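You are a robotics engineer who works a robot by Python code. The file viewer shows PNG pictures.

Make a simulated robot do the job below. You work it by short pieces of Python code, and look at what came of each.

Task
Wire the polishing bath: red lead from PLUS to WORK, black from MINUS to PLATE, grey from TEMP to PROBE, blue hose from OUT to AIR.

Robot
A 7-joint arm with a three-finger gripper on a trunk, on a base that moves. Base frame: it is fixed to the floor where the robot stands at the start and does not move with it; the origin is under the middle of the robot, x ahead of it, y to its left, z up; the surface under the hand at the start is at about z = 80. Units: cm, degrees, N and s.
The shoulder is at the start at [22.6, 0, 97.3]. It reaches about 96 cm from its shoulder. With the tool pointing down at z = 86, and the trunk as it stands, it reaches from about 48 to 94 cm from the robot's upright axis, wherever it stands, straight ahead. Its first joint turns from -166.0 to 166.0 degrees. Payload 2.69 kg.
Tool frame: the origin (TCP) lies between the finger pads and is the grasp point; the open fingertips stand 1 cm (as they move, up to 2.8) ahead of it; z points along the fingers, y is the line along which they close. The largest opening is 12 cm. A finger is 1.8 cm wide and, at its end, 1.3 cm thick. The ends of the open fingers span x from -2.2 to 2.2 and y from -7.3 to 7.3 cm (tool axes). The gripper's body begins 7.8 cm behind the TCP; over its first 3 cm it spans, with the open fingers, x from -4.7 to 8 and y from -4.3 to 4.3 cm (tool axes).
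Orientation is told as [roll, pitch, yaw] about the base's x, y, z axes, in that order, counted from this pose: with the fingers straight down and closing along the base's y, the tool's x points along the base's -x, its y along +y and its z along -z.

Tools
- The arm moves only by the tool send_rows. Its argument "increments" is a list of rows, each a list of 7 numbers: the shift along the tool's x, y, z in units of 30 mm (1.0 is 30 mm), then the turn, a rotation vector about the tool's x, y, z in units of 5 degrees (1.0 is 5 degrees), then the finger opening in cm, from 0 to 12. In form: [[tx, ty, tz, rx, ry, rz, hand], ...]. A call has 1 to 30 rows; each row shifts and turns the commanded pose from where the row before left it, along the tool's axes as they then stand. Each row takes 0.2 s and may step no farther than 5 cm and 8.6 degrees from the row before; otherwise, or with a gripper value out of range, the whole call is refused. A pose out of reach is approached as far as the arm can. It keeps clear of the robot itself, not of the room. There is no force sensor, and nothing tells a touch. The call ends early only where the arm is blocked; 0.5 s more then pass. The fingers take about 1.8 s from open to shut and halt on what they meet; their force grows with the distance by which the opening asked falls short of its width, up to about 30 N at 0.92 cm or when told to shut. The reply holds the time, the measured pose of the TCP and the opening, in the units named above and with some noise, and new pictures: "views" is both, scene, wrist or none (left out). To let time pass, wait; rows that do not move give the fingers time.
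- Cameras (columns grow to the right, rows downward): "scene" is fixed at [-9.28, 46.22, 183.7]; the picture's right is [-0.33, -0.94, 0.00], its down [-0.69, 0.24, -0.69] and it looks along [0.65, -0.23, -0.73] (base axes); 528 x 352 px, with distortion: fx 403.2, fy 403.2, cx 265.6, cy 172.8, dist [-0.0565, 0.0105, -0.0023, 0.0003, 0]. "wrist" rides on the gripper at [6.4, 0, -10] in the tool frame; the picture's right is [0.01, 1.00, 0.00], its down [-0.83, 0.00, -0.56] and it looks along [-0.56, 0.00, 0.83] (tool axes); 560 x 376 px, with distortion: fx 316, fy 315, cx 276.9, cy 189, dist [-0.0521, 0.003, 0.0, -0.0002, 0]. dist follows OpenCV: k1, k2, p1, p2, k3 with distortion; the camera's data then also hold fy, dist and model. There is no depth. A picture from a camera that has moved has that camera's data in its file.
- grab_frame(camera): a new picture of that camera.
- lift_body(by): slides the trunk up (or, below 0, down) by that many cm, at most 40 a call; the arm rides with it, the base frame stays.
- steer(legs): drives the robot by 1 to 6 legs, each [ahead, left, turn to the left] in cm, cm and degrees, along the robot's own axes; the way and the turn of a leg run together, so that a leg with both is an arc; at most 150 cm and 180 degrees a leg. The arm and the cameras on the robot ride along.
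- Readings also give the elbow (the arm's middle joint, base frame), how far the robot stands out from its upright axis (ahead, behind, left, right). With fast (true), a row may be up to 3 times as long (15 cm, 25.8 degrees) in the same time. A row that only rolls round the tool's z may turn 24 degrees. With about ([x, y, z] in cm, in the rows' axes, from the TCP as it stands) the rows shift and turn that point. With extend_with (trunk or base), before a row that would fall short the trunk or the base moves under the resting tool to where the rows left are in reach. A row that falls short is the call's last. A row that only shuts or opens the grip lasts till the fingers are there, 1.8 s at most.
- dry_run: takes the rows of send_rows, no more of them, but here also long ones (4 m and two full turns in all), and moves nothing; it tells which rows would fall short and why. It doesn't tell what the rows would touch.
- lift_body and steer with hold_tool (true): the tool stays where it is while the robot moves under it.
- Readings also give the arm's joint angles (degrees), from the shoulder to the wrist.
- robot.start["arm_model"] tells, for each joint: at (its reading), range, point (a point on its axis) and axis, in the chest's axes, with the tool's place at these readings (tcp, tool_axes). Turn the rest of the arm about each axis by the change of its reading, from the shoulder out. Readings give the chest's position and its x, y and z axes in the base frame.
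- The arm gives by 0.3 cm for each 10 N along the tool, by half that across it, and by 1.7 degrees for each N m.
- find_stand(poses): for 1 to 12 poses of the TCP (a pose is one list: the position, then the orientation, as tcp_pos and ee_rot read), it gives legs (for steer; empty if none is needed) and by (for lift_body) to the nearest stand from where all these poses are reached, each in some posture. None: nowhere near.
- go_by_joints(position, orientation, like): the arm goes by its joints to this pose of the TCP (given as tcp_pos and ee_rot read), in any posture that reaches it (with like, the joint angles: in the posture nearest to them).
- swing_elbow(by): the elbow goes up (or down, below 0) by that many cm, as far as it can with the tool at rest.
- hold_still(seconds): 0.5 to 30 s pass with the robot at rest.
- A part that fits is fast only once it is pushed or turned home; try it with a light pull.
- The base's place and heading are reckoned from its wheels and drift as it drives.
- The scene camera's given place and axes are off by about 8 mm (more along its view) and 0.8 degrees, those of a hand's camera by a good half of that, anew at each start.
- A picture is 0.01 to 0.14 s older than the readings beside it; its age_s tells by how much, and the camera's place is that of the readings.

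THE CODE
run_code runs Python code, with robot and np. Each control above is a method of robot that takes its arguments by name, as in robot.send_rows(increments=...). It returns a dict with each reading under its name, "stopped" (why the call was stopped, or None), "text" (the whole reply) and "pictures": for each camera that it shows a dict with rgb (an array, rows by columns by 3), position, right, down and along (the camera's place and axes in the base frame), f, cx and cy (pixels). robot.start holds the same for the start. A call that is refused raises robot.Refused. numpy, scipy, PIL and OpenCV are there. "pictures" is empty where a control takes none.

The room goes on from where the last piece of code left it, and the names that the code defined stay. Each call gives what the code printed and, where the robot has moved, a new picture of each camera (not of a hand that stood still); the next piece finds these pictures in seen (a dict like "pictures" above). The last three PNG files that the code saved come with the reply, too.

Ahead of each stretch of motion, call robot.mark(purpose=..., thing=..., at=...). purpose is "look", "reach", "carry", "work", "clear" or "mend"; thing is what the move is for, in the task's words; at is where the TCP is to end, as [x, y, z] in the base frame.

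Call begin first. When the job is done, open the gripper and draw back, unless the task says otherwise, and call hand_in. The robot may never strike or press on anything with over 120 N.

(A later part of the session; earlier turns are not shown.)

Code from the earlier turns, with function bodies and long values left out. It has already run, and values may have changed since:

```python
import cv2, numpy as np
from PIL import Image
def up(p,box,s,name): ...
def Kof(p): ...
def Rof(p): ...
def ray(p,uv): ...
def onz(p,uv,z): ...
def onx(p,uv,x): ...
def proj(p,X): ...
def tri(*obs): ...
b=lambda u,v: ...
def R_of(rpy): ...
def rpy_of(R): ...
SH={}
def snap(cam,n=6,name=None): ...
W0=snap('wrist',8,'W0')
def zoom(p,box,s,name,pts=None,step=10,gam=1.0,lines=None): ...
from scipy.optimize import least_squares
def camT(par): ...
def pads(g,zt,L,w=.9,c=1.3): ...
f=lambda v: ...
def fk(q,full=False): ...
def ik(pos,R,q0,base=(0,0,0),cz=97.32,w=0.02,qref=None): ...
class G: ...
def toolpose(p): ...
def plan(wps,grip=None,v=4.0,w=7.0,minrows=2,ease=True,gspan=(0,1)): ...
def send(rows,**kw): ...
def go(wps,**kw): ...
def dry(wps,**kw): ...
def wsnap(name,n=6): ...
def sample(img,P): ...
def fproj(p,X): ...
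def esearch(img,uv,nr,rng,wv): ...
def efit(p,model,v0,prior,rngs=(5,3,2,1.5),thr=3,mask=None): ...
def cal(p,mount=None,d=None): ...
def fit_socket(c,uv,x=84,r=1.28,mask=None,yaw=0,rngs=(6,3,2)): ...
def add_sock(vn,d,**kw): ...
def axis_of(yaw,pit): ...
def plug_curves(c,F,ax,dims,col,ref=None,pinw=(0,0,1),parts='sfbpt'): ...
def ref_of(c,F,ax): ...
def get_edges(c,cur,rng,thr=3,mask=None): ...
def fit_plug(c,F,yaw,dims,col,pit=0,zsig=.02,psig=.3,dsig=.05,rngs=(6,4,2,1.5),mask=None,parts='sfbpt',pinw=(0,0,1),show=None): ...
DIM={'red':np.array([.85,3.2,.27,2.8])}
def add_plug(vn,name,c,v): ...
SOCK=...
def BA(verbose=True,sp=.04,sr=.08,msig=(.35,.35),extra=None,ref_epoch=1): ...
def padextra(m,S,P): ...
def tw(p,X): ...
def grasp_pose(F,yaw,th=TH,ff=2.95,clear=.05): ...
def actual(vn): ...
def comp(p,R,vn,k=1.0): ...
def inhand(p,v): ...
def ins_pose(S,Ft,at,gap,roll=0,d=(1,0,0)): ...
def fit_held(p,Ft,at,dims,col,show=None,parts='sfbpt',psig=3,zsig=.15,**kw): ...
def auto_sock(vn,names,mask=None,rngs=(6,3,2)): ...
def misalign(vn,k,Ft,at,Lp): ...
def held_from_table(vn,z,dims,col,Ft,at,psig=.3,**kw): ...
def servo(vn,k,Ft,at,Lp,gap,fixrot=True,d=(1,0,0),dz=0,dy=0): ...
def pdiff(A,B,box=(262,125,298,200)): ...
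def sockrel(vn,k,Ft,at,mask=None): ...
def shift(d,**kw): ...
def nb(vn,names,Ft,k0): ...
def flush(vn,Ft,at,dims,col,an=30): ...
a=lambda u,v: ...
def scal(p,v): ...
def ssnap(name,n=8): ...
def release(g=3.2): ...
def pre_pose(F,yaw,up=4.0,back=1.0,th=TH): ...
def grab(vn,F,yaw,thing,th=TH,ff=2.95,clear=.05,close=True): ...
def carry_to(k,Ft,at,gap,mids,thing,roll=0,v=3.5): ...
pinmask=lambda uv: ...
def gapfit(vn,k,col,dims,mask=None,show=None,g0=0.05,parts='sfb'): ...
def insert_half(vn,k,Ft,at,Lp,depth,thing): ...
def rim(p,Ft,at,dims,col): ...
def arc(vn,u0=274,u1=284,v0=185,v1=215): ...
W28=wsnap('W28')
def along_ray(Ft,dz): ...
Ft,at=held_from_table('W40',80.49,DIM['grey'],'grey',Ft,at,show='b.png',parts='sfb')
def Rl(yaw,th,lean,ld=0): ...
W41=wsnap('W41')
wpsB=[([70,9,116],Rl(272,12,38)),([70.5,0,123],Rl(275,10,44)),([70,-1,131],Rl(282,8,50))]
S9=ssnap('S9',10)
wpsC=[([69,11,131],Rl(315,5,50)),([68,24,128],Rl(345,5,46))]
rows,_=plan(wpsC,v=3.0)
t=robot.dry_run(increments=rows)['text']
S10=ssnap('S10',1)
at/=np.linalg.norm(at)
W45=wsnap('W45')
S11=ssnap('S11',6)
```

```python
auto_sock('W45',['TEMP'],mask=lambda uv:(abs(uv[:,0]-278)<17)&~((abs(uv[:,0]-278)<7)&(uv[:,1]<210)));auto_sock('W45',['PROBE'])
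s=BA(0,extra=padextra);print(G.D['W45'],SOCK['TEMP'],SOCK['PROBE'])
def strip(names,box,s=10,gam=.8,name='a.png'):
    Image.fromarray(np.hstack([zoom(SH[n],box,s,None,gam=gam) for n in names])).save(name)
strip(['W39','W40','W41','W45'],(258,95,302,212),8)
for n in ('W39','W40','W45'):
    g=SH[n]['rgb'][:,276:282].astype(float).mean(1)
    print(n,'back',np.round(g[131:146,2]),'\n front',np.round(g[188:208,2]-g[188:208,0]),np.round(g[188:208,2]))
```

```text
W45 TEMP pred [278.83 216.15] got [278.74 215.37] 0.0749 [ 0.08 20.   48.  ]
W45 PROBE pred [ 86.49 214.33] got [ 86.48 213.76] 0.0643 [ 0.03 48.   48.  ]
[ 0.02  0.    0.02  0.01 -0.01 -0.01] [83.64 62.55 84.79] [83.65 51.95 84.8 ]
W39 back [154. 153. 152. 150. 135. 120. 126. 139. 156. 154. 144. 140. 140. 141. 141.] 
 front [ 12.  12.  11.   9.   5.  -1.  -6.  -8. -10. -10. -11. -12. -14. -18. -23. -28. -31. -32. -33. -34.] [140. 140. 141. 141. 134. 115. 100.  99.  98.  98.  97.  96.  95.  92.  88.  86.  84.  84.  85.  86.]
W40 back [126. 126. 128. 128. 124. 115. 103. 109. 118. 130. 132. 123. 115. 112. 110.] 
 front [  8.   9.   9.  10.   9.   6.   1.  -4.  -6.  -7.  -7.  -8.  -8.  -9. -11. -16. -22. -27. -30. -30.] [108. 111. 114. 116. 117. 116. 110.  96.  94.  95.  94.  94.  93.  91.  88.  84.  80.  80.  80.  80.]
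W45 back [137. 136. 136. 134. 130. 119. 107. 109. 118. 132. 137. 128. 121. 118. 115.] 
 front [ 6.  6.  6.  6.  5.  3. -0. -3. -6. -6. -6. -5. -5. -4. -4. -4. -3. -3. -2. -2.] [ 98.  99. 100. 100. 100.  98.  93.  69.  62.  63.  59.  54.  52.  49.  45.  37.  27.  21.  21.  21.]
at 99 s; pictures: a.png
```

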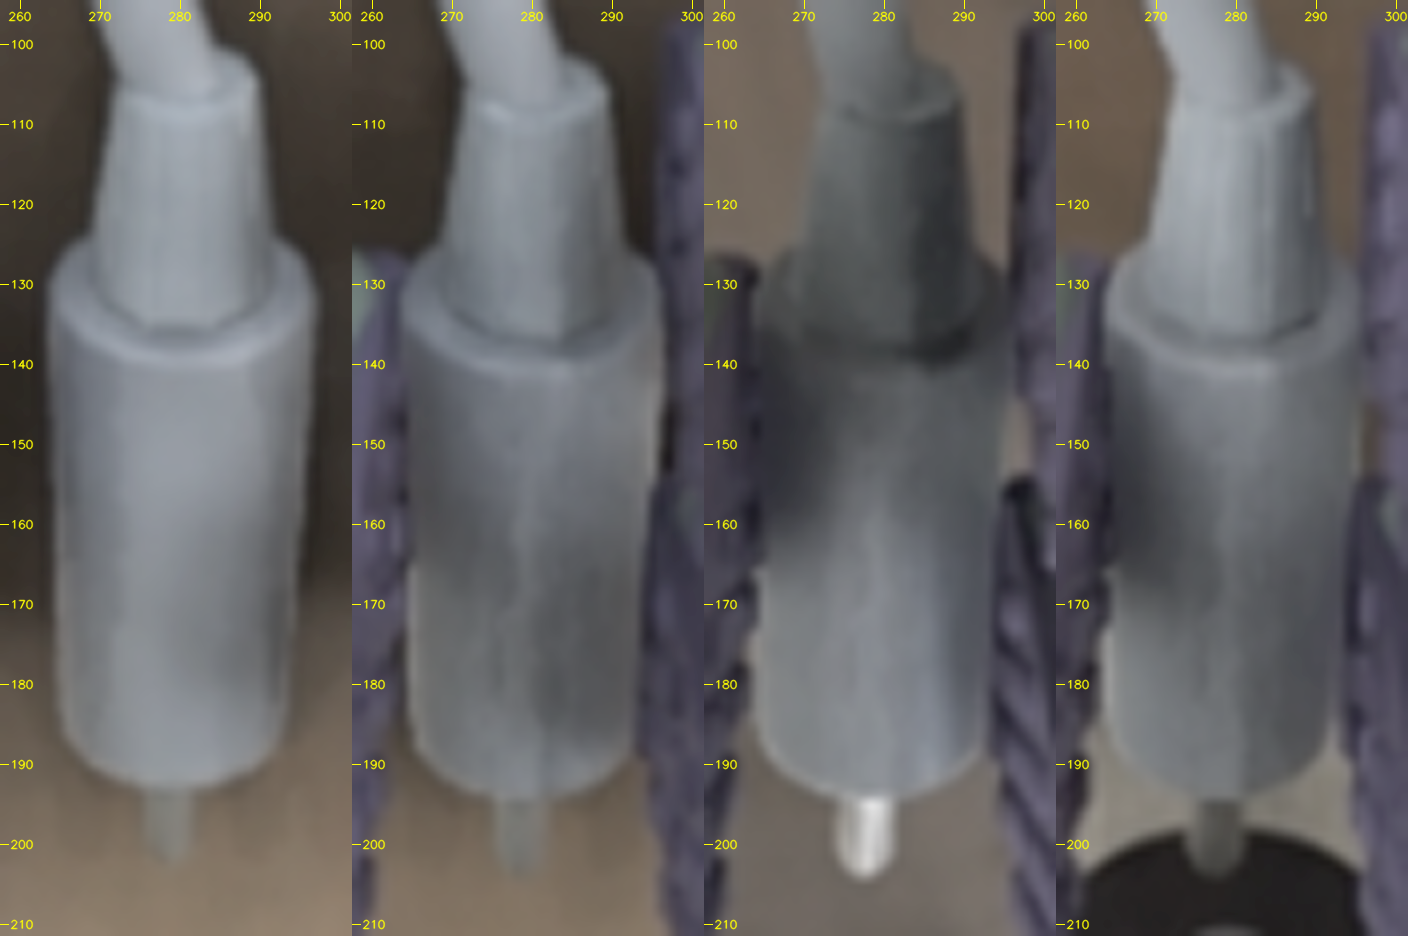

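```python
ct=camT(G.mount)
def set_y(Ft,at,L,Lp,ub,ut):
    def f(v):
        F=Ft.copy();F[1]=v[0];a=at.copy();a[1]=v[1];u=fproj(ct,np.array([F-a*L,F+a*(Lp-.15)]))[:,0];return u-[ub,ut]
    v=least_squares(f,[0,0]).x;F=Ft.copy();F[1]=v[0];a=at.copy();a[1]=v[1];return F,a/np.linalg.norm(a)
Ft,at=set_y(Ft,at,3.12,1.4,279.8,277.5);print(Ft,at,fproj(ct,np.array([Ft+at*1.4,Ft+at*1.225])))
misalign('W45','TEMP',Ft,at,1.4)
r=go([servo('W45','TEMP',Ft,at,1.4,1.4+.3)],v=1.0)
W46=wsnap('W46')
auto_sock('W46',['PROBE'])
auto_sock('W46',['TEMP'],mask=lambda uv:(abs(uv[:,0]-278)<17)&(uv[:,1]>208))
s=BA(0,extra=padextra);print(G.D['W46'],SOCK['TEMP'])
e,a_=misalign('W46','TEMP',Ft,at,1.4);ct=camT(G.mount)
zoom(W46,(250,175,310,235),14,'a.png',gam=.6,pts=fproj(ct,np.array([Ft+at*1.4,Ft+at*(1.4-e[0])])))
```

```text
[-2.28 -0.06  3.2 ] [-0.98 -0.01  0.22] [[277.44 203.2 ]
 [277.51 200.98]]
tip-socket [-1.03 -0.09  0.01] axis [ 1.   -0.01  0.  ] face gap 2.43
t 99.7 cmd [78.86 62.63 87.42] [  0.   -12.47   0.68] | meas [78.89, 62.53, 87.42] [0.1, -12.8, 0.4] grip 1.34 
  q [0.1, 106.6, -88.9, 83.8, -86.3, 91.2, -96.6] elbow [66.62, 26.81, 107.59] trunk [-55.0, 6.3]
W46 cam-derived [78.99 62.64 87.38] [  0.24 -12.87   0.32]
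W46 PROBE pred [ 79.82 205.99] got [ 79.96 206.01] 0.0653 [ 0.05 48.   48.  ]
W46 TEMP pred [277.42 207.7 ] got [277.   208.02] 0.0757 [ 0.05 12.   48.  ]
[-0.04  0.02  0.02 -0.03  0.    0.02] [83.65 62.55 84.78]
tip-socket [-0.42  0.02  0.03] axis [ 1.   -0.01  0.  ] face gap 1.82
at 100 s; pictures: scene, wrist, a.png
```

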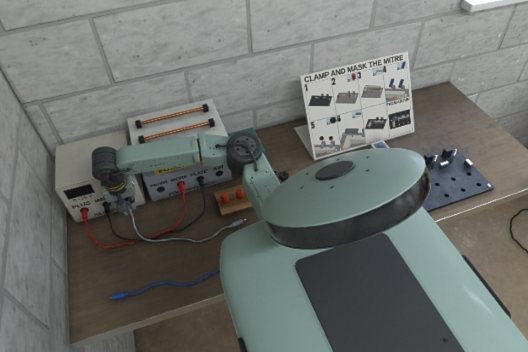

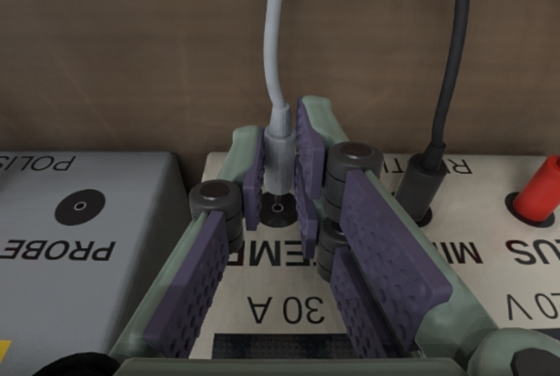

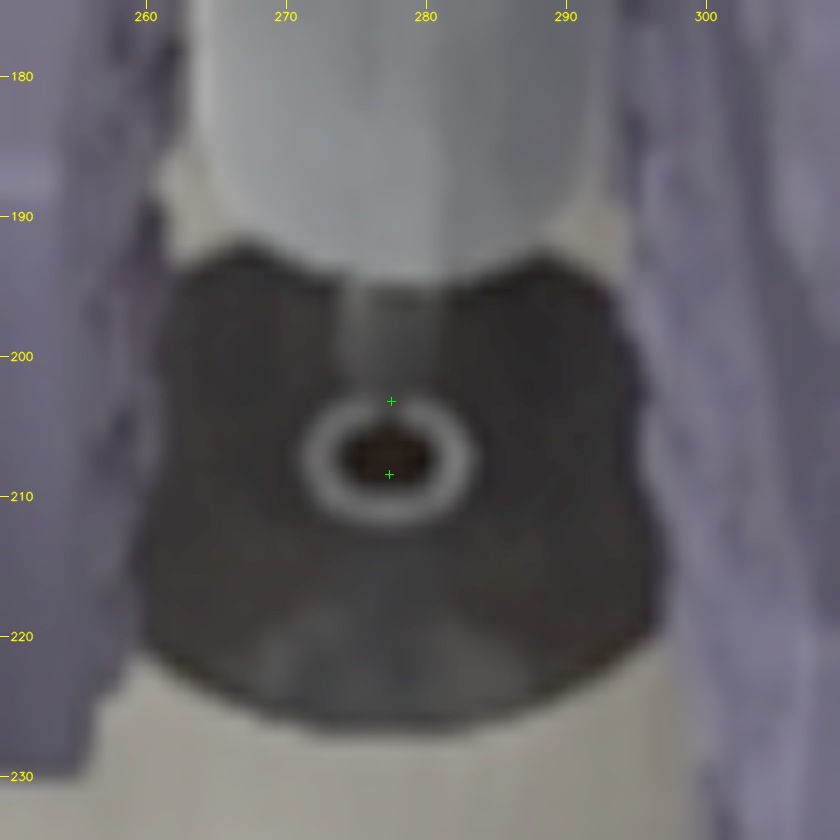

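```python
robot.mark(purpose="work",thing="grey plug into TEMP",at=servo('W46','TEMP',Ft,at,1.4,0,False)[0].tolist())
r=go([servo('W46','TEMP',Ft,at,1.4,.7,False)],v=.5)
W47=wsnap('W47');nb('W47',['PROBE'],Ft,'TEMP')
def fdiff(n0,n1,box=(266,100,294,190)):
    x0,y0,x1,y1=box;out=[]
    for n in (n0,n1):
        g=SH[n]['rgb'][131:146,276:282,2].astype(float).mean(1);k=int(np.argmin(g[3:10]))+3;out.append(131+k+.5*(g[k-1]-g[k+1])/(g[k-1]-2*g[k]+g[k+1]))
    return out
print(fdiff('W46','W47'))
strip(['W46','W47'],(250,95,310,235),8,gam=.6)
```

```text
t 100.9 cmd [79.97 62.62 87.39] [  0.   -12.47   0.68] | meas [79.98, 62.6, 87.49] [0.1, -12.6, 0.7] grip 1.34 
  q [-0.3, 106.3, -89.1, 81.5, -86.3, 91.3, -98.9] elbow [66.86, 27.33, 107.55] trunk [-55.0, 6.3]
W47 cam-derived [79.94 62.57 87.43] [  0.01 -12.61   0.78]
by readings: socket-face [ 0.77 -0.02 -0.05]
  PROBE [ 71.08 191.38] [ 71.62 191.9 ] [ 0.04 48.   48.  ] seen at [0.04 0.01 0.  ]
[np.float64(137.3), np.float64(137.32716049382717)]
at 101 s; pictures: scene, wrist, a.png
```

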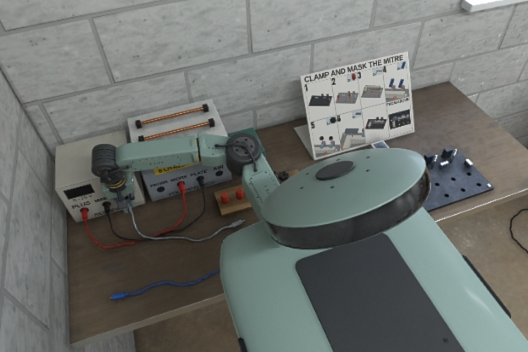

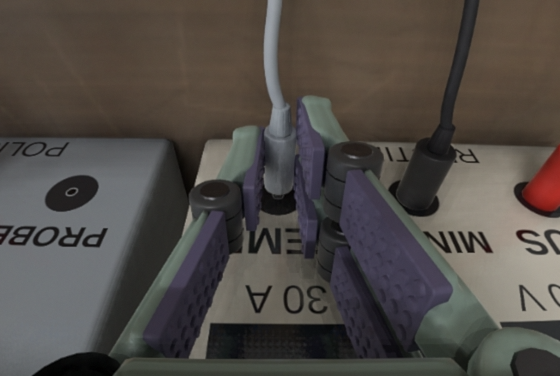

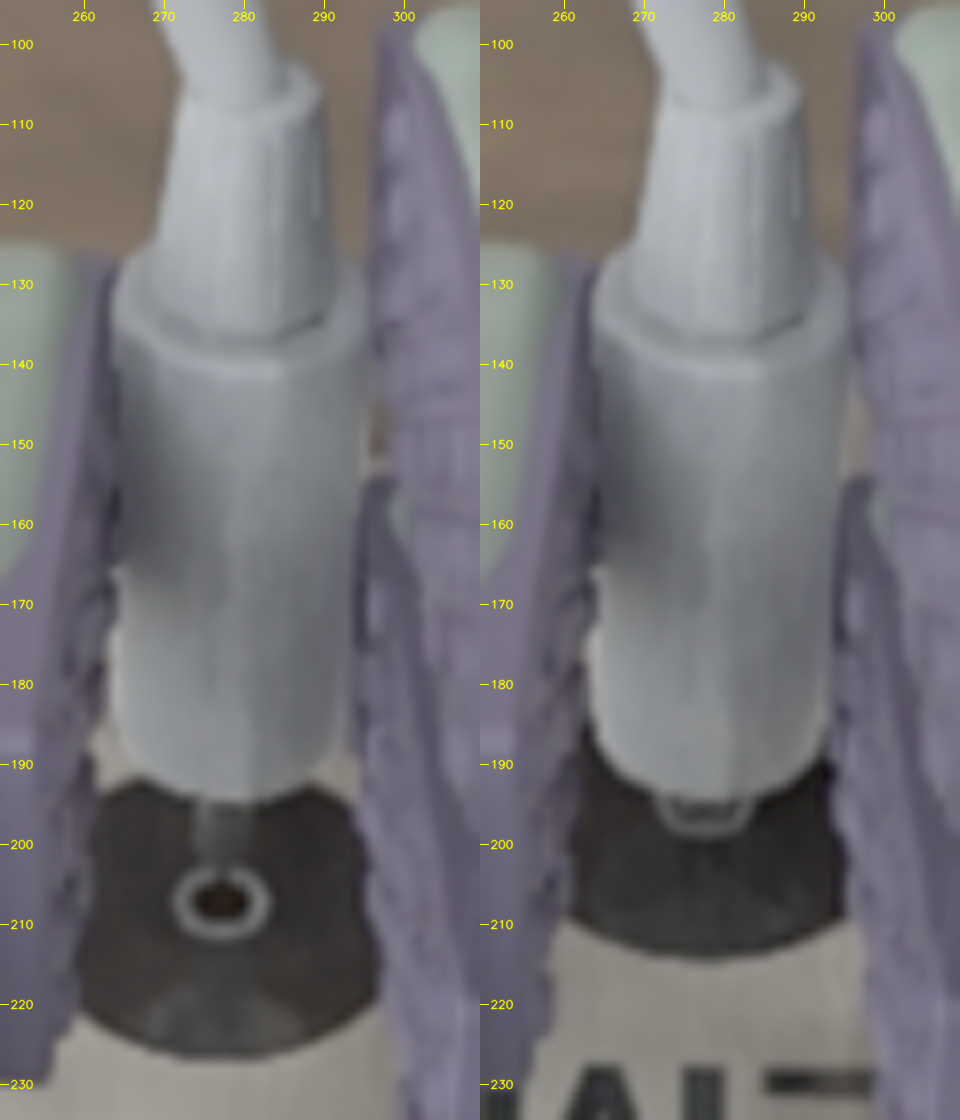

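```python
r=shift([1.2,0,-.02],v=.5)
W48=wsnap('W48');nb('W48',['PROBE'],Ft,'TEMP');print(fdiff('W46','W48'),arc('W48',v0=198));flush('W48',Ft,at,DIM['grey'],'grey',an=25)
strip(['W47','W48'],(250,95,310,235),8,gam=.6)
```

```text
t 101.9 cmd [81.17 62.62 87.37] [  0.   -12.47   0.68] | meas [80.74, 62.57, 87.52] [-0.2, -12.1, 0.9] grip 1.34 
  q [-1.1, 106.1, -89.5, 79.2, -86.2, 91.5, -100.5] elbow [66.83, 27.93, 107.25] trunk [-55.0, 6.3]
W48 cam-derived [80.67 62.57 87.47] [ -0.19 -12.1    0.7 ]
by readings: socket-face [ 0.04  0.01 -0.06]
  PROBE [ 65.74 180.57] [ 64.57 180.97] [ 0.05 48.   48.  ] seen at [ 0.03 -0.08  0.  ]
[np.float64(137.3), np.float64(137.11702127659575)] 203.98030821917808
W48 plug face -0.025 disc -0.011 gap 0.013
at 102 s; pictures: scene, wrist, a.png
```

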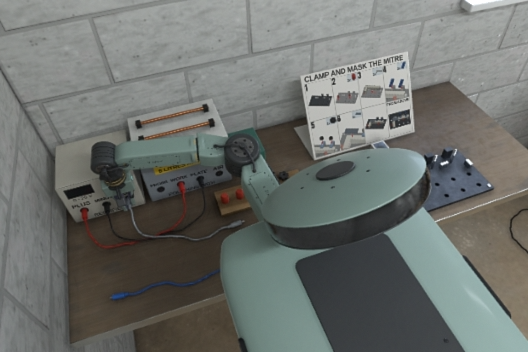

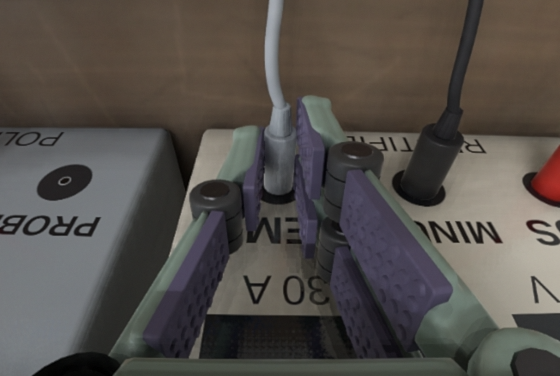

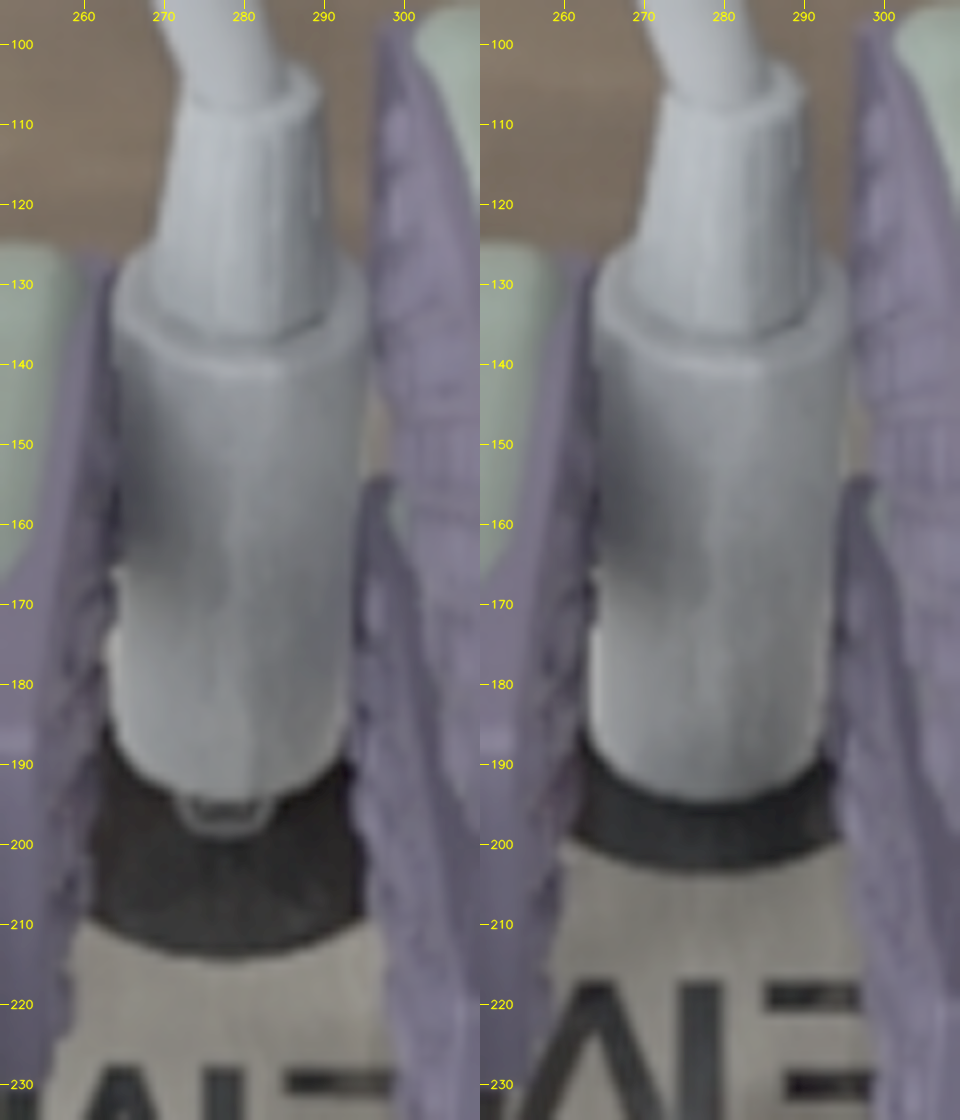

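```python
r=shift([-.55,0,0],v=.5)
W49=wsnap('W49');print(arc('W49',v0=198));flush('W49',Ft,at,DIM['grey'],'grey',an=25)
assert arc('W49',v0=198)-arc('W48',v0=198)<.9
S12=ssnap('S12',6)
up1=(G.pos+G.R@np.array([0.4,0,-4.5]),G.R)
robot.mark(purpose="clear",thing="grey plug in TEMP",at=up1[0].tolist())
release(2.6)
W50=wsnap('W50');gapfit('W50','TEMP','grey',DIM['grey'],parts='fb',show='a.png')
zoom(S12,(205,200,265,245),16,'b.png',gam=.7)
```

```text
t 102.7 cmd [80.62 62.62 87.37] [  0.   -12.47   0.68] | meas [80.72, 62.56, 87.48] [-0.1, -12.8, 0.8] grip 1.34 
  q [-0.8, 106.2, -89.5, 80.0, -86.6, 91.2, -100.0] elbow [66.66, 27.52, 107.54] trunk [-55.0, 6.3]
W49 cam-derived [80.82 62.67 87.39] [ -0.06 -12.81   0.59]
204.13021316033365
W49 plug face -0.024 disc 0.007 gap 0.031
t 103.5 cmd [80.62 62.62 87.37] [  0.   -12.47   0.68] | meas [80.81, 62.73, 87.41] [0.0, -12.7, 0.9] grip 2.58 
  q [-1.0, 106.2, -89.5, 79.9, -86.7, 91.2, -99.9] elbow [66.43, 27.6, 107.58] trunk [-55.0, 6.3]
W50 cam-derived [80.64 62.89 87.32] [ -0.15 -12.71   0.77]
W50 TEMP gap 0.019 [0.06 0.02 0.02 0.69 3.11 1.29] [ 0.06 66.   66.  ]
at 104 s; pictures: scene, wrist, a.png, b.png
```

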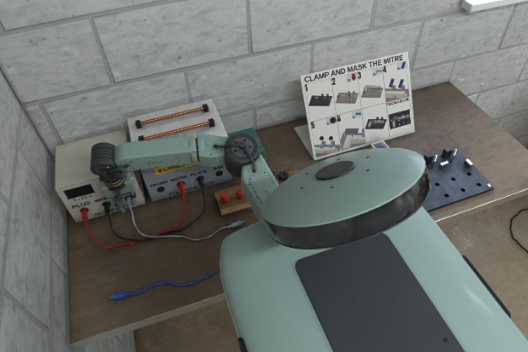

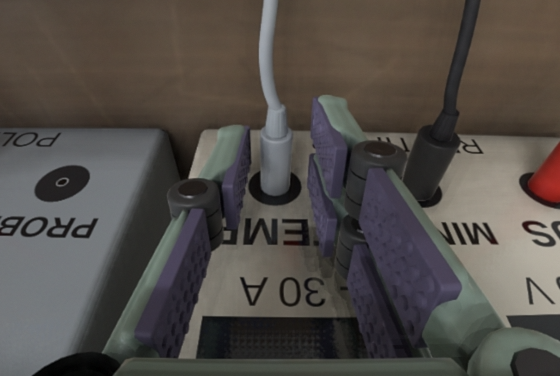

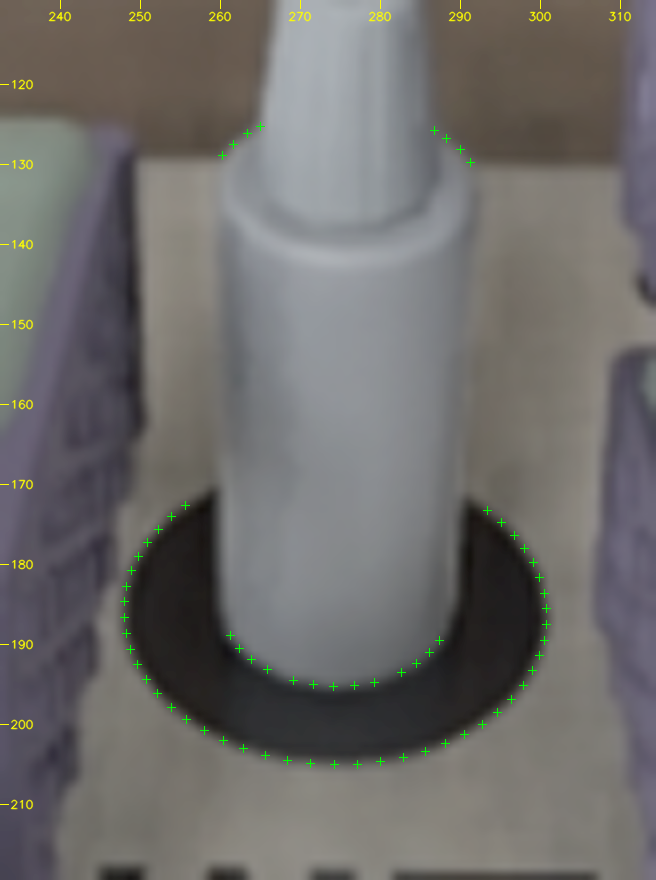

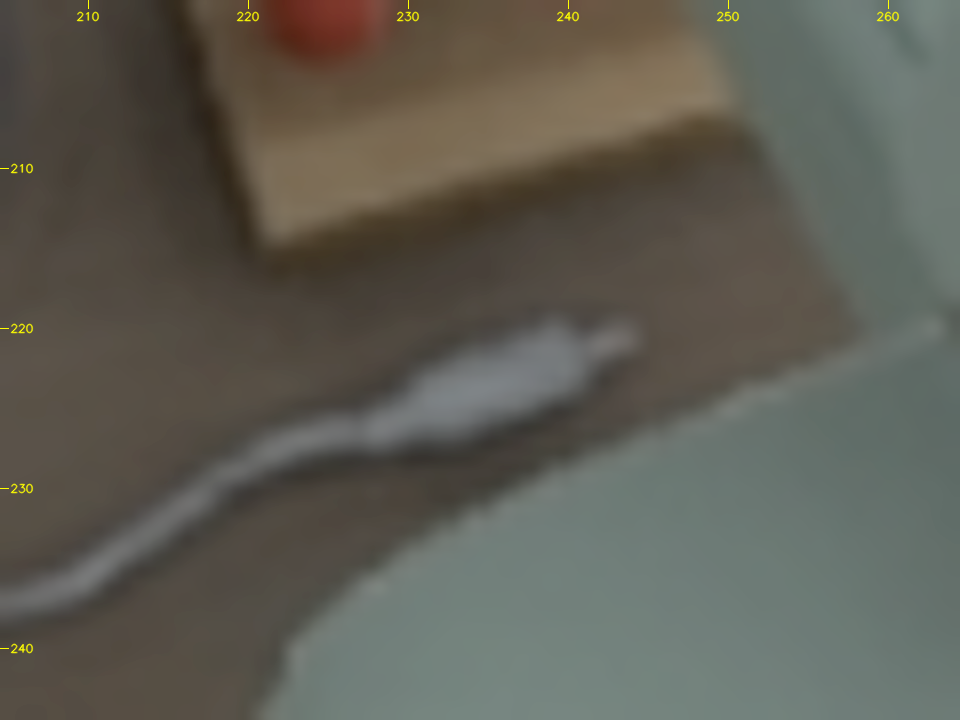

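```python
A=onz(S12,(227.5,226.3),80.49);B=onz(S12,(244,220.2),80.49);yaw=np.degrees(np.arctan2(*(B-A)[1::-1]));Fg=onz(S12,(240.3,221.6),80.49);print(A,B,yaw,Fg)
pp,pR=pre_pose(Fg,yaw,up=3.6)
wps=[up1,([72,51,93],[0,-13,-30]),([66,41,91],[0,-13,-68]),(pp,pR)]
rows,_=plan(wps,v=4.3);t=robot.dry_run(increments=rows)['text'];print(len(rows),t);assert 'every row' in t
robot.mark(purpose="reach",thing="grey lead, other plug",at=grasp_pose(Fg,yaw)[0].tolist())
r=send(rows)
W51=wsnap('W51');c=cal(W51)
v,q=fit_plug(c,Fg,yaw,DIM['grey'],'grey',dsig=.03,rngs=(10,6,3,1.5),show='a.png',parts='sfb');print(v,q)
```

```text
[64.84 34.87 80.49] [65.29 29.33 80.49] -85.41717312591138 [65.18 30.58 80.49]
15 every row is in reach
t 107.0 cmd [64.86 34.52 86.77] [ -0.   -13.   -85.42] | meas [65.0, 34.58, 86.76] [-0.1, -12.7, -85.3] grip 2.58 
  q [42.3, 112.2, -78.7, 127.3, -67.5, 97.6, -8.5] elbow [58.83, 3.93, 111.58] trunk [-55.0, 6.3]
W51 cam-derived [65.08 34.67 86.74] [  0.06 -12.6  -85.39]
[ 64.94  30.75  80.49 -84.93  -0.05   0.7    3.02   0.17   1.4 ] (np.float64(0.0908969421858574), 40, 45)
at 107 s; pictures: scene, wrist, a.png
```

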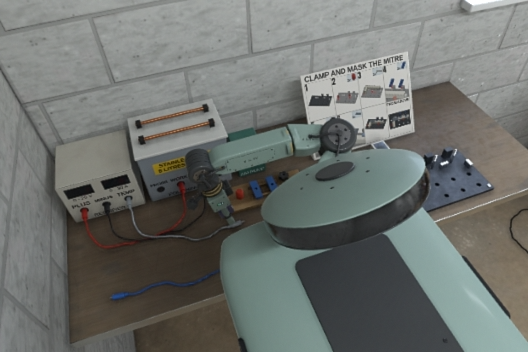

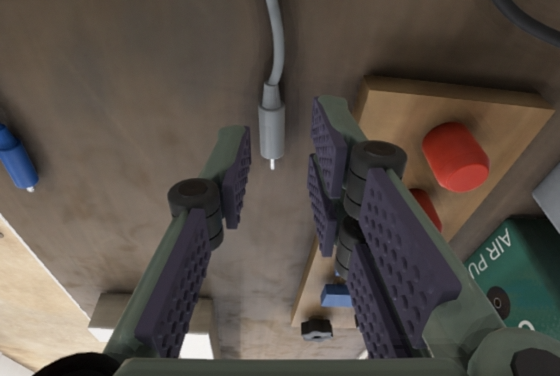

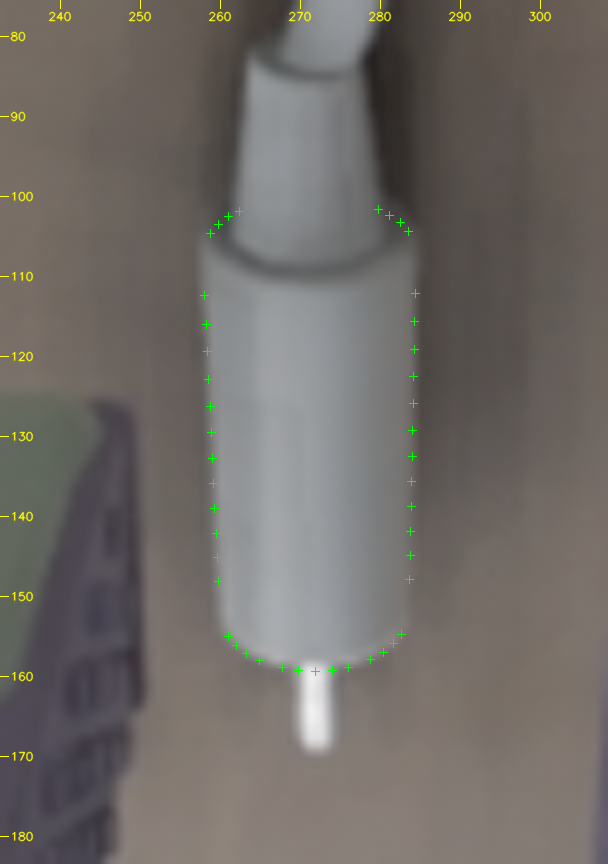

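```python
def thin_grab(vn,v,col,thing,z,n1,n2,ff=2.95,parts='sf'):
    gp,gR=grasp_pose(v[:3],v[3],ff=ff,clear=0.0)
    robot.mark(purpose="reach",thing=thing,at=gp.tolist())
    go([comp(gp,gR,vn,.7)],v=2.0,grip=2.3)
    p=wsnap(n1)
    F,a=held_from_table(n1,z,DIM[col],col,p['R'].T@(v[:3]-p['tcp']),np.array([-.974,0,.226]),parts=parts);f=R_of([0,-13,0])@F;print('ff',f)
    assert abs(f[1])<.3 and abs(f[0]-ff)<.4 and -2.95<f[2]<-2.45
    dz=min(0,f[2]+2.63) if G.pos[2]-p['tcp'][2]>-.12 else 0
    dw=axis_of(v[3],0)*(f[0]-ff)+axis_of(v[3]+90,0)*f[1]*.5+[0,0,dz];print('trim',dw)
    rows=[[*(G.R.T@dw/3),0,0,0,2.3]] if np.linalg.norm(dw)>.06 else []
    send(rows+[[0,0,0,0,0,0,0]])
    p=wsnap(n2)
    F,a=held_from_table(n2,z,DIM[col],col,F,a,parts='f');print(F,a,'ff',R_of([0,-13,0])@F)
    return F,a
Ft,at=thin_grab('W51',v,'grey',"grey lead, other plug",80.49,'W52','W53')
strip(['W40','W52','W53'],(258,95,302,212),8)
```

```text
t 108.2 cmd [64.55 33.62 83.14] [  0.01 -13.25 -84.98] | meas [64.78, 33.73, 83.3] [0.3, -12.9, -85.1] grip 2.31 
  q [42.7, 110.2, -83.2, 130.4, -72.1, 94.9, -7.4] elbow [59.0, 3.33, 110.03] trunk [-55.0, 6.3]
W52 cam-derived [64.66 33.84 83.19] [  0.21 -13.08 -85.13]
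[ 64.89  30.64  80.49 -84.62   0.01   0.69   3.12   0.17   1.4 ] (np.float64(0.19990996302827455), 34, 37)
ff [ 3.15 -0.12 -2.75]
trim [-0.04 -0.21 -0.12]
t 109.1 cmd [64.51 33.41 83.02] [  0.01 -13.25 -84.98] | meas [64.77, 33.46, 83.14] [0.4, -12.9, -85.2] grip 1.42 
  q [43.4, 110.1, -83.0, 130.9, -72.4, 94.7, -7.4] elbow [59.3, 3.13, 109.81] trunk [-55.0, 6.3]
W53 cam-derived [64.65 33.56 83.07] [  0.43 -12.88 -85.2 ]
[ 64.95  30.7   80.49 -87.94   0.02   0.73   3.12   0.17   1.4 ] (np.float64(0.12415850754879487), 11, 13)
[-2.17 -0.02  3.18] [-0.97 -0.05  0.22] ff [ 2.83 -0.02 -2.61]
at 109 s; pictures: scene, wrist, a.png
```

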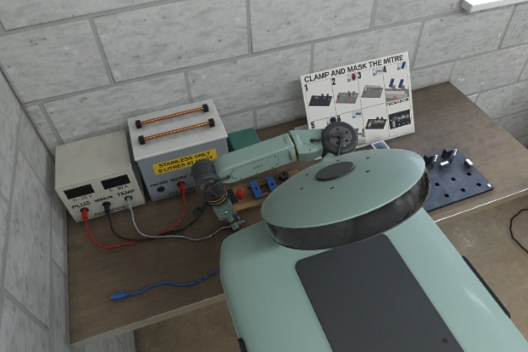

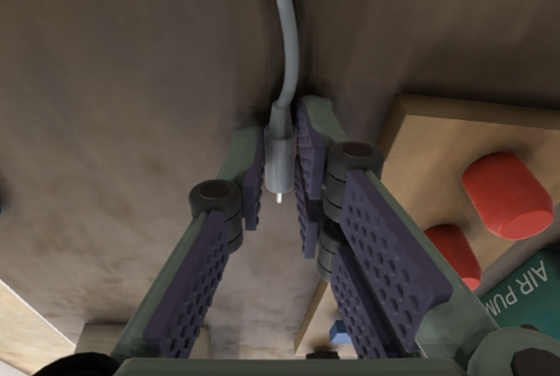

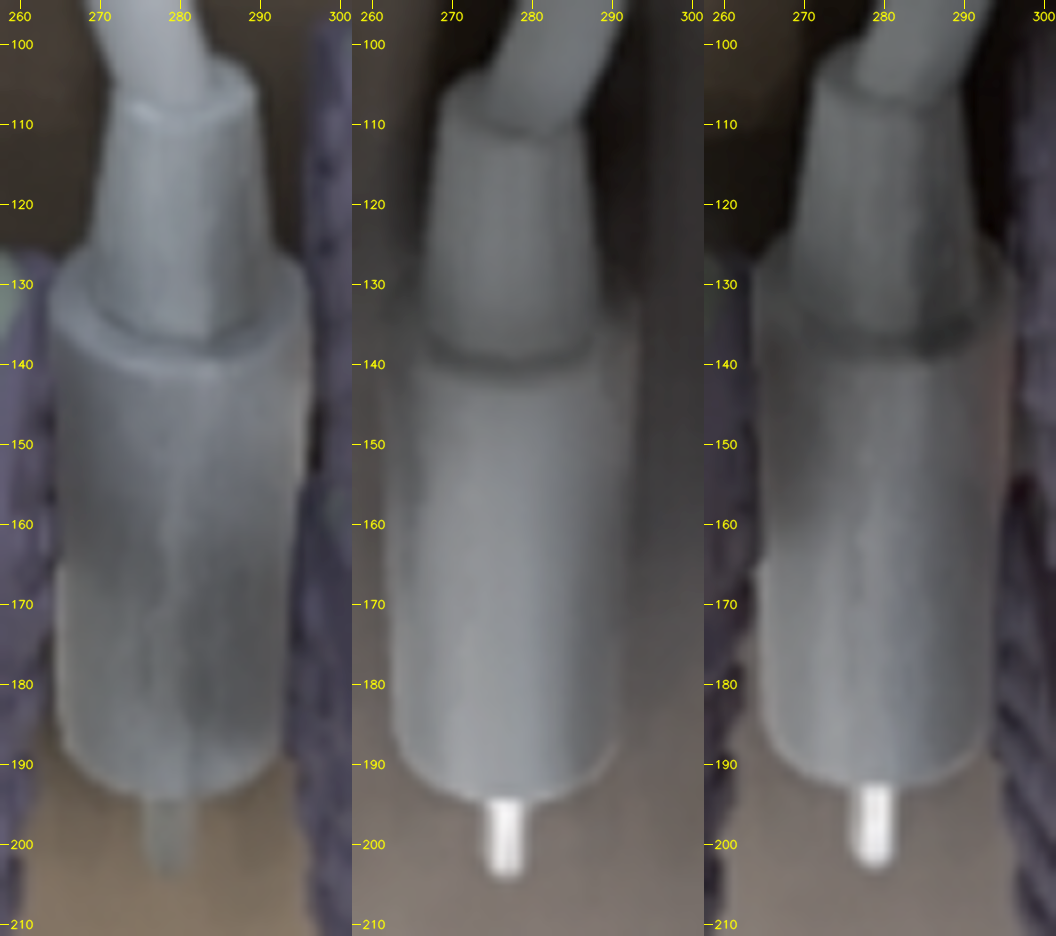

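```python
at=np.array([-.975,0,.222]);Ft,at=set_y(Ft,at,3.12,1.4,280.2,278.7);print(Ft,at)
r=carry_to('PROBE',Ft,at,2.3,[([65,34.5,87.6],[0,-13,-80]),([68.5,44.5,90.3],[0,-13,-40]),([74,51,89.3],[0,-13,-10])],"grey lead to PROBE")
W54=wsnap('W54')
auto_sock('W54',['PROBE'],mask=lambda uv:(abs(uv[:,0]-278)<17)&~((abs(uv[:,0]-278)<7)&(uv[:,1]<210)))
s=BA(0,extra=padextra);print(G.D['W54'],SOCK['PROBE'])
e,a_=misalign('W54','PROBE',Ft,at,1.4);ct=camT(G.mount)
zoom(W54,(250,175,310,235),14,'a.png',gam=.6,pts=fproj(ct,np.array([Ft+at*1.4,Ft+at*(1.4-e[0])])))
strip(['W53','W54'],(258,95,302,212),8,name='b.png')
```

```text
[-2.17 -0.01  3.18] [-0.98 -0.    0.22]
t 112.6 cmd [78.52 51.96 87.41] [  0.   -12.83   0.11] | meas [78.7, 51.87, 87.41] [0.2, -13.0, 0.4] grip 1.42 
  q [17.4, 103.9, -82.2, 100.4, -87.9, 93.3, -96.8] elbow [66.18, 16.51, 106.27] trunk [-55.0, 6.3]
W54 cam-derived [78.57 51.97 87.32] [  0.15 -13.11   0.4 ]
W54 PROBE pred [278.4  211.59] got [277.51 211.67] 0.0759 [ 0.07 19.   48.  ]
[-0.    0.04 -0.    0.01  0.    0.01] [83.65 51.94 84.79]
tip-socket [-0.78  0.05 -0.03] axis [1.   0.01 0.  ] face gap 2.18
at 113 s; pictures: scene, wrist, a.png, b.png
```

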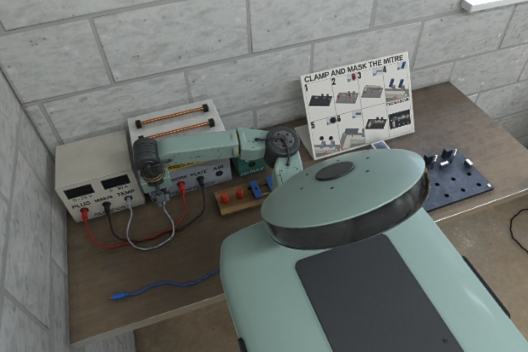

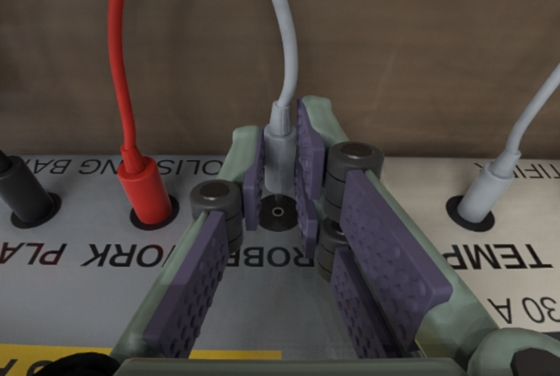

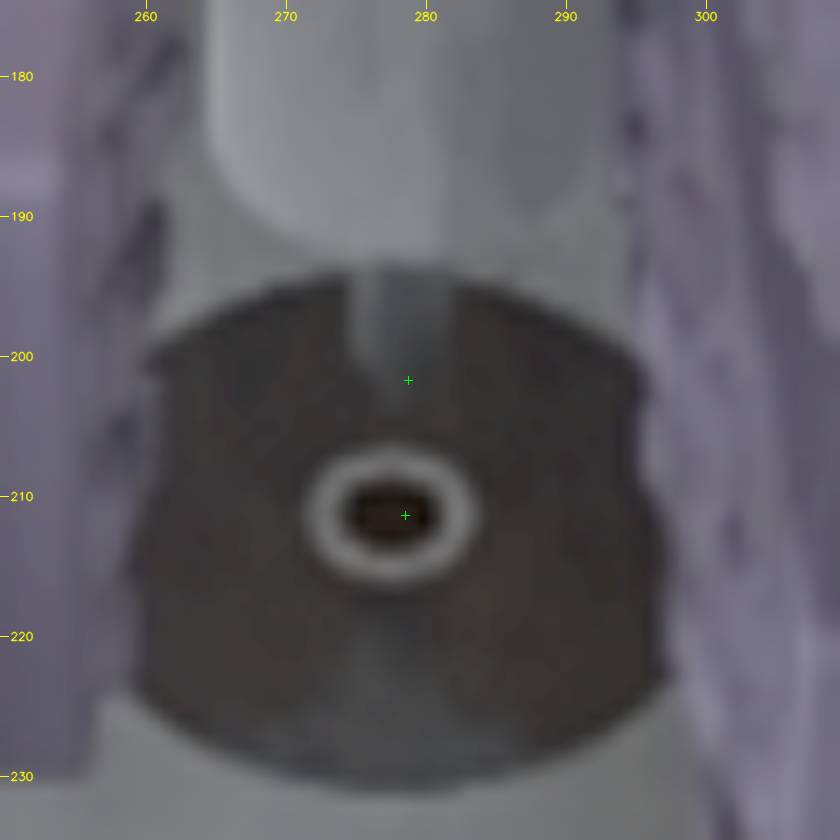

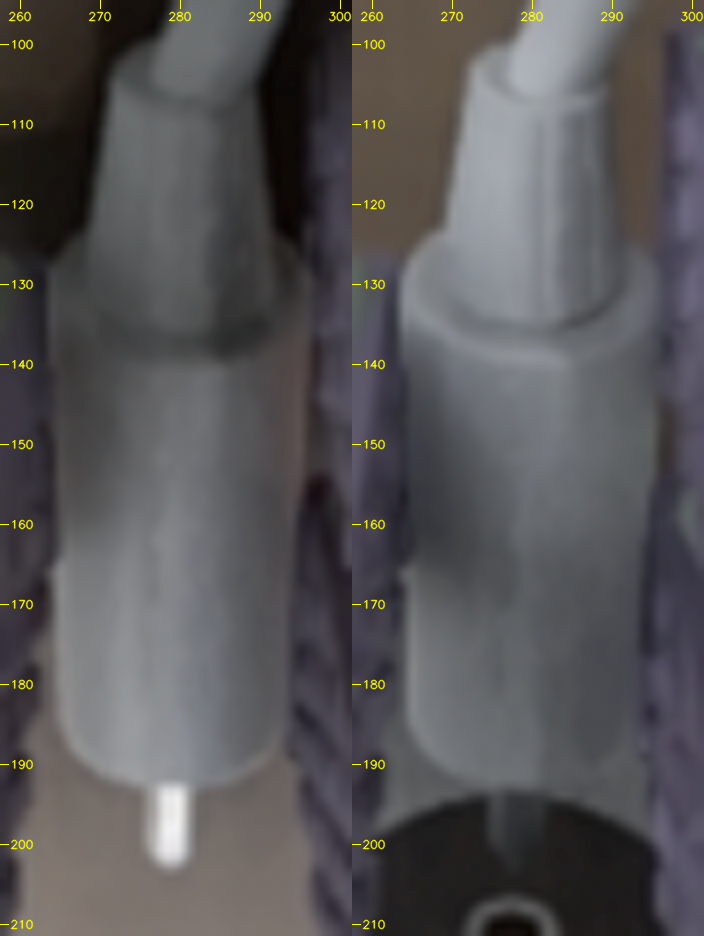

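```python
Ft,at=set_y(Ft,at,3.12,1.4,280.1,278.2)
robot.mark(purpose="work",thing="grey plug into PROBE",at=servo('W54','PROBE',Ft,at,1.4,0,False)[0].tolist())
r=go([servo('W54','PROBE',Ft,at,1.4,1.65,False,dz=-.02),servo('W54','PROBE',Ft,at,1.4,.7,False,dz=-.02)],v=.55)
W55=wsnap('W55');nb('W55',[],Ft,'PROBE');fd=fdiff('W54','W55');print(fd,arc('W55',v0=200,v1=235))
gap=SOCK['PROBE'][0]-(W55['tcp']+W55['R']@Ft)[0]
if gap<1.0 and abs(fd[0]-fd[1])<.6:
    r=shift([gap+.42,0,0],v=.5)
    W56=wsnap('W56');nb('W56',[],Ft,'PROBE');print(fdiff('W54','W56'),arc('W56',v0=196));flush('W56',Ft,at,DIM['grey'],'grey',an=25)
    strip(['W55','W56'],(250,95,310,235),8,gam=.6)
else: strip(['W54','W55'],(250,95,310,235),8,gam=.6)
```

```text
t 114.0 cmd [80.01 51.94 87.42] [  0.   -12.83   0.11] | meas [80.06, 51.88, 87.51] [0.1, -12.9, 0.3] grip 1.42 
  q [16.7, 103.8, -82.7, 97.6, -88.1, 93.3, -98.8] elbow [66.4, 16.84, 106.03] trunk [-55.0, 6.3]
W55 cam-derived [79.95 51.93 87.46] [  0.   -12.94   0.2 ]
by readings: socket-face [ 0.82  0.05 -0.08]
[np.float64(135.890625), np.float64(135.52083333333334)] 214.28058252427184
t 114.8 cmd [81.25 51.94 87.42] [  0.   -12.83   0.11] | meas [80.85, 51.89, 87.49] [0.0, -12.3, 0.4] grip 1.42 
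  q [16.2, 103.7, -82.9, 95.3, -87.7, 93.5, -100.7] elbow [66.71, 17.52, 105.97] trunk [-55.0, 6.3]
W56 cam-derived [80.83 51.95 87.49] [ -0.13 -12.2    0.23]
by readings: socket-face [ 0.01  0.04 -0.05]
[np.float64(135.890625), np.float64(135.4047619047619)] 202.9814241486068
W56 plug face 0.007 disc 0.022 gap 0.015
at 115 s; pictures: scene, wrist, a.png
```

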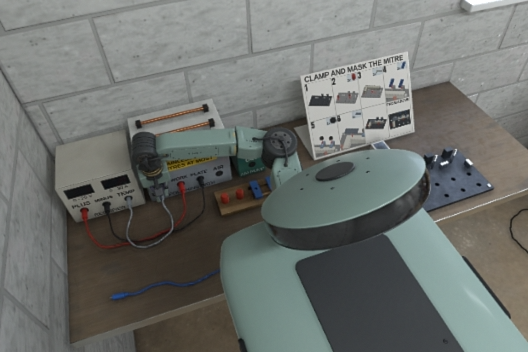

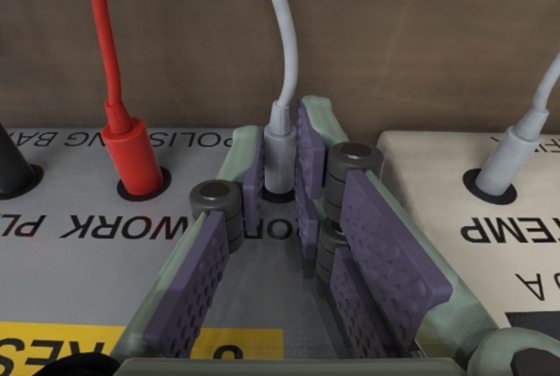

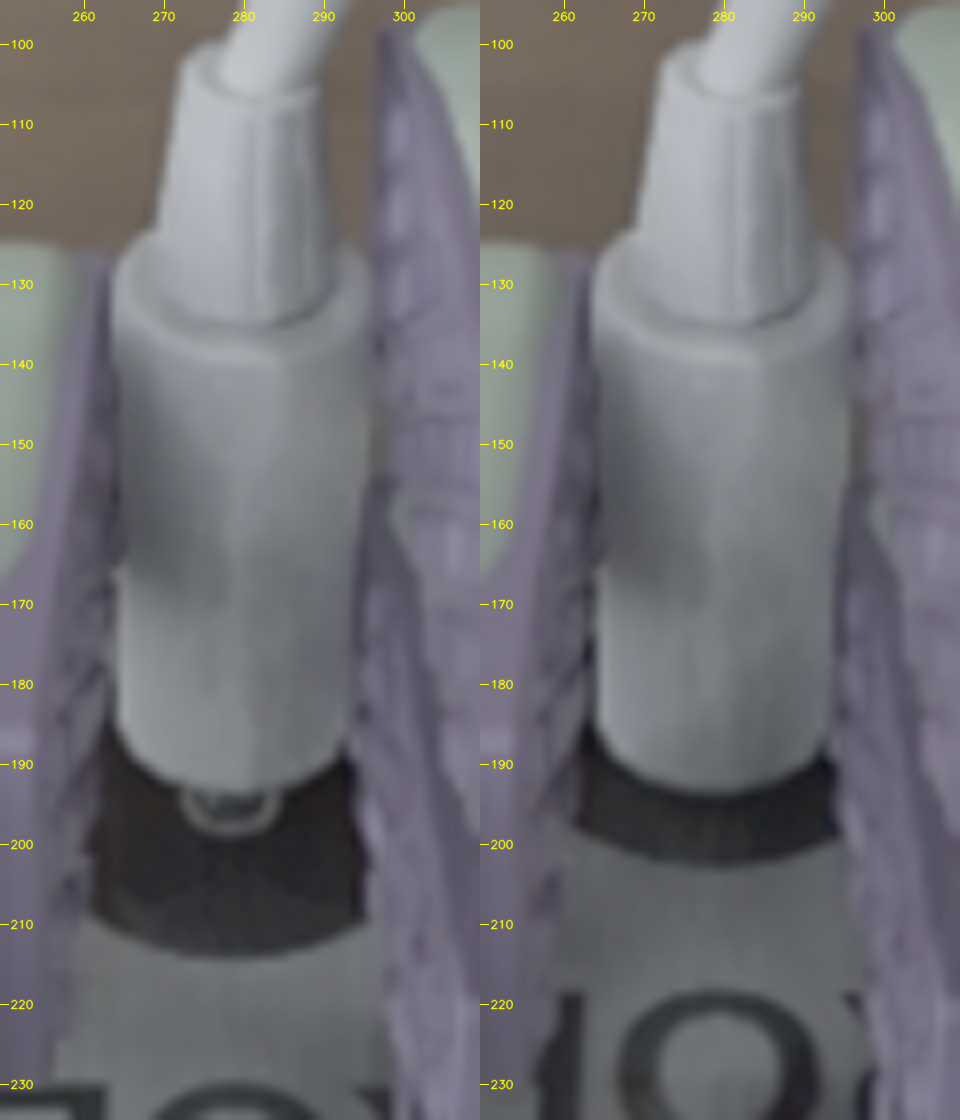

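```python
r=shift([-.53,0,0],v=.5)
W57=wsnap('W57');print(arc('W57',v0=196));flush('W57',Ft,at,DIM['grey'],'grey',an=25)
assert arc('W57',v0=196)-arc('W56',v0=196)<.9
up1=(G.pos+G.R@np.array([0.4,0,-4.5]),G.R)
robot.mark(purpose="clear",thing="grey plug in PROBE",at=up1[0].tolist())
release(2.6)
W58=wsnap('W58');gapfit('W58','PROBE','grey',DIM['grey'],parts='fb')
c=cal(W41);u,ar,q,ob=fit_socket(c,(475.5,104),x=83.68,r=G.sr);print(onx(c,u,83.68),onz(c,u,84.8),q)
SOCK['OUT']=onz(c,u,84.8)
zoom(W41,(290,0,560,230),5,'a.png');zoom(W28,(400,10,560,310),4.5,'b.png');zoom(W0,(100,255,350,340),5.5,'c.png')
```

```text
t 115.6 cmd [80.72 51.94 87.42] [  0.   -12.83   0.11] | meas [80.82, 51.89, 87.46] [0.1, -12.7, 0.2] grip 1.42 
  q [16.4, 103.7, -82.9, 95.9, -88.1, 93.3, -100.2] elbow [66.83, 16.83, 106.34] trunk [-55.0, 6.3]
W57 cam-derived [80.76 52.05 87.41] [ -0.   -12.74   0.16]
203.11032258064517
W57 plug face 0.01 disc 0.04 gap 0.03
t 116.2 cmd [80.72 51.94 87.42] [  0.   -12.83   0.11] | meas [80.82, 51.89, 87.46] [0.1, -12.8, 0.2] grip 2.62 
  q [16.4, 103.8, -82.9, 96.0, -88.2, 93.2, -100.1] elbow [66.83, 16.83, 106.34] trunk [-55.0, 6.3]
W58 cam-derived [80.75 52.06 87.41] [ -0.01 -12.83   0.15]
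W58 PROBE gap 0.029 [0.01 0.02 0.03 0.7  3.12 1.29] [ 0.06 66.   66.  ]
[83.68 20.49 84.71] [83.61 20.55 84.8 ] (np.float64(0.04472257617706713), 48, 48)
at 116 s; pictures: scene, wrist, a.png, b.png, c.png
```

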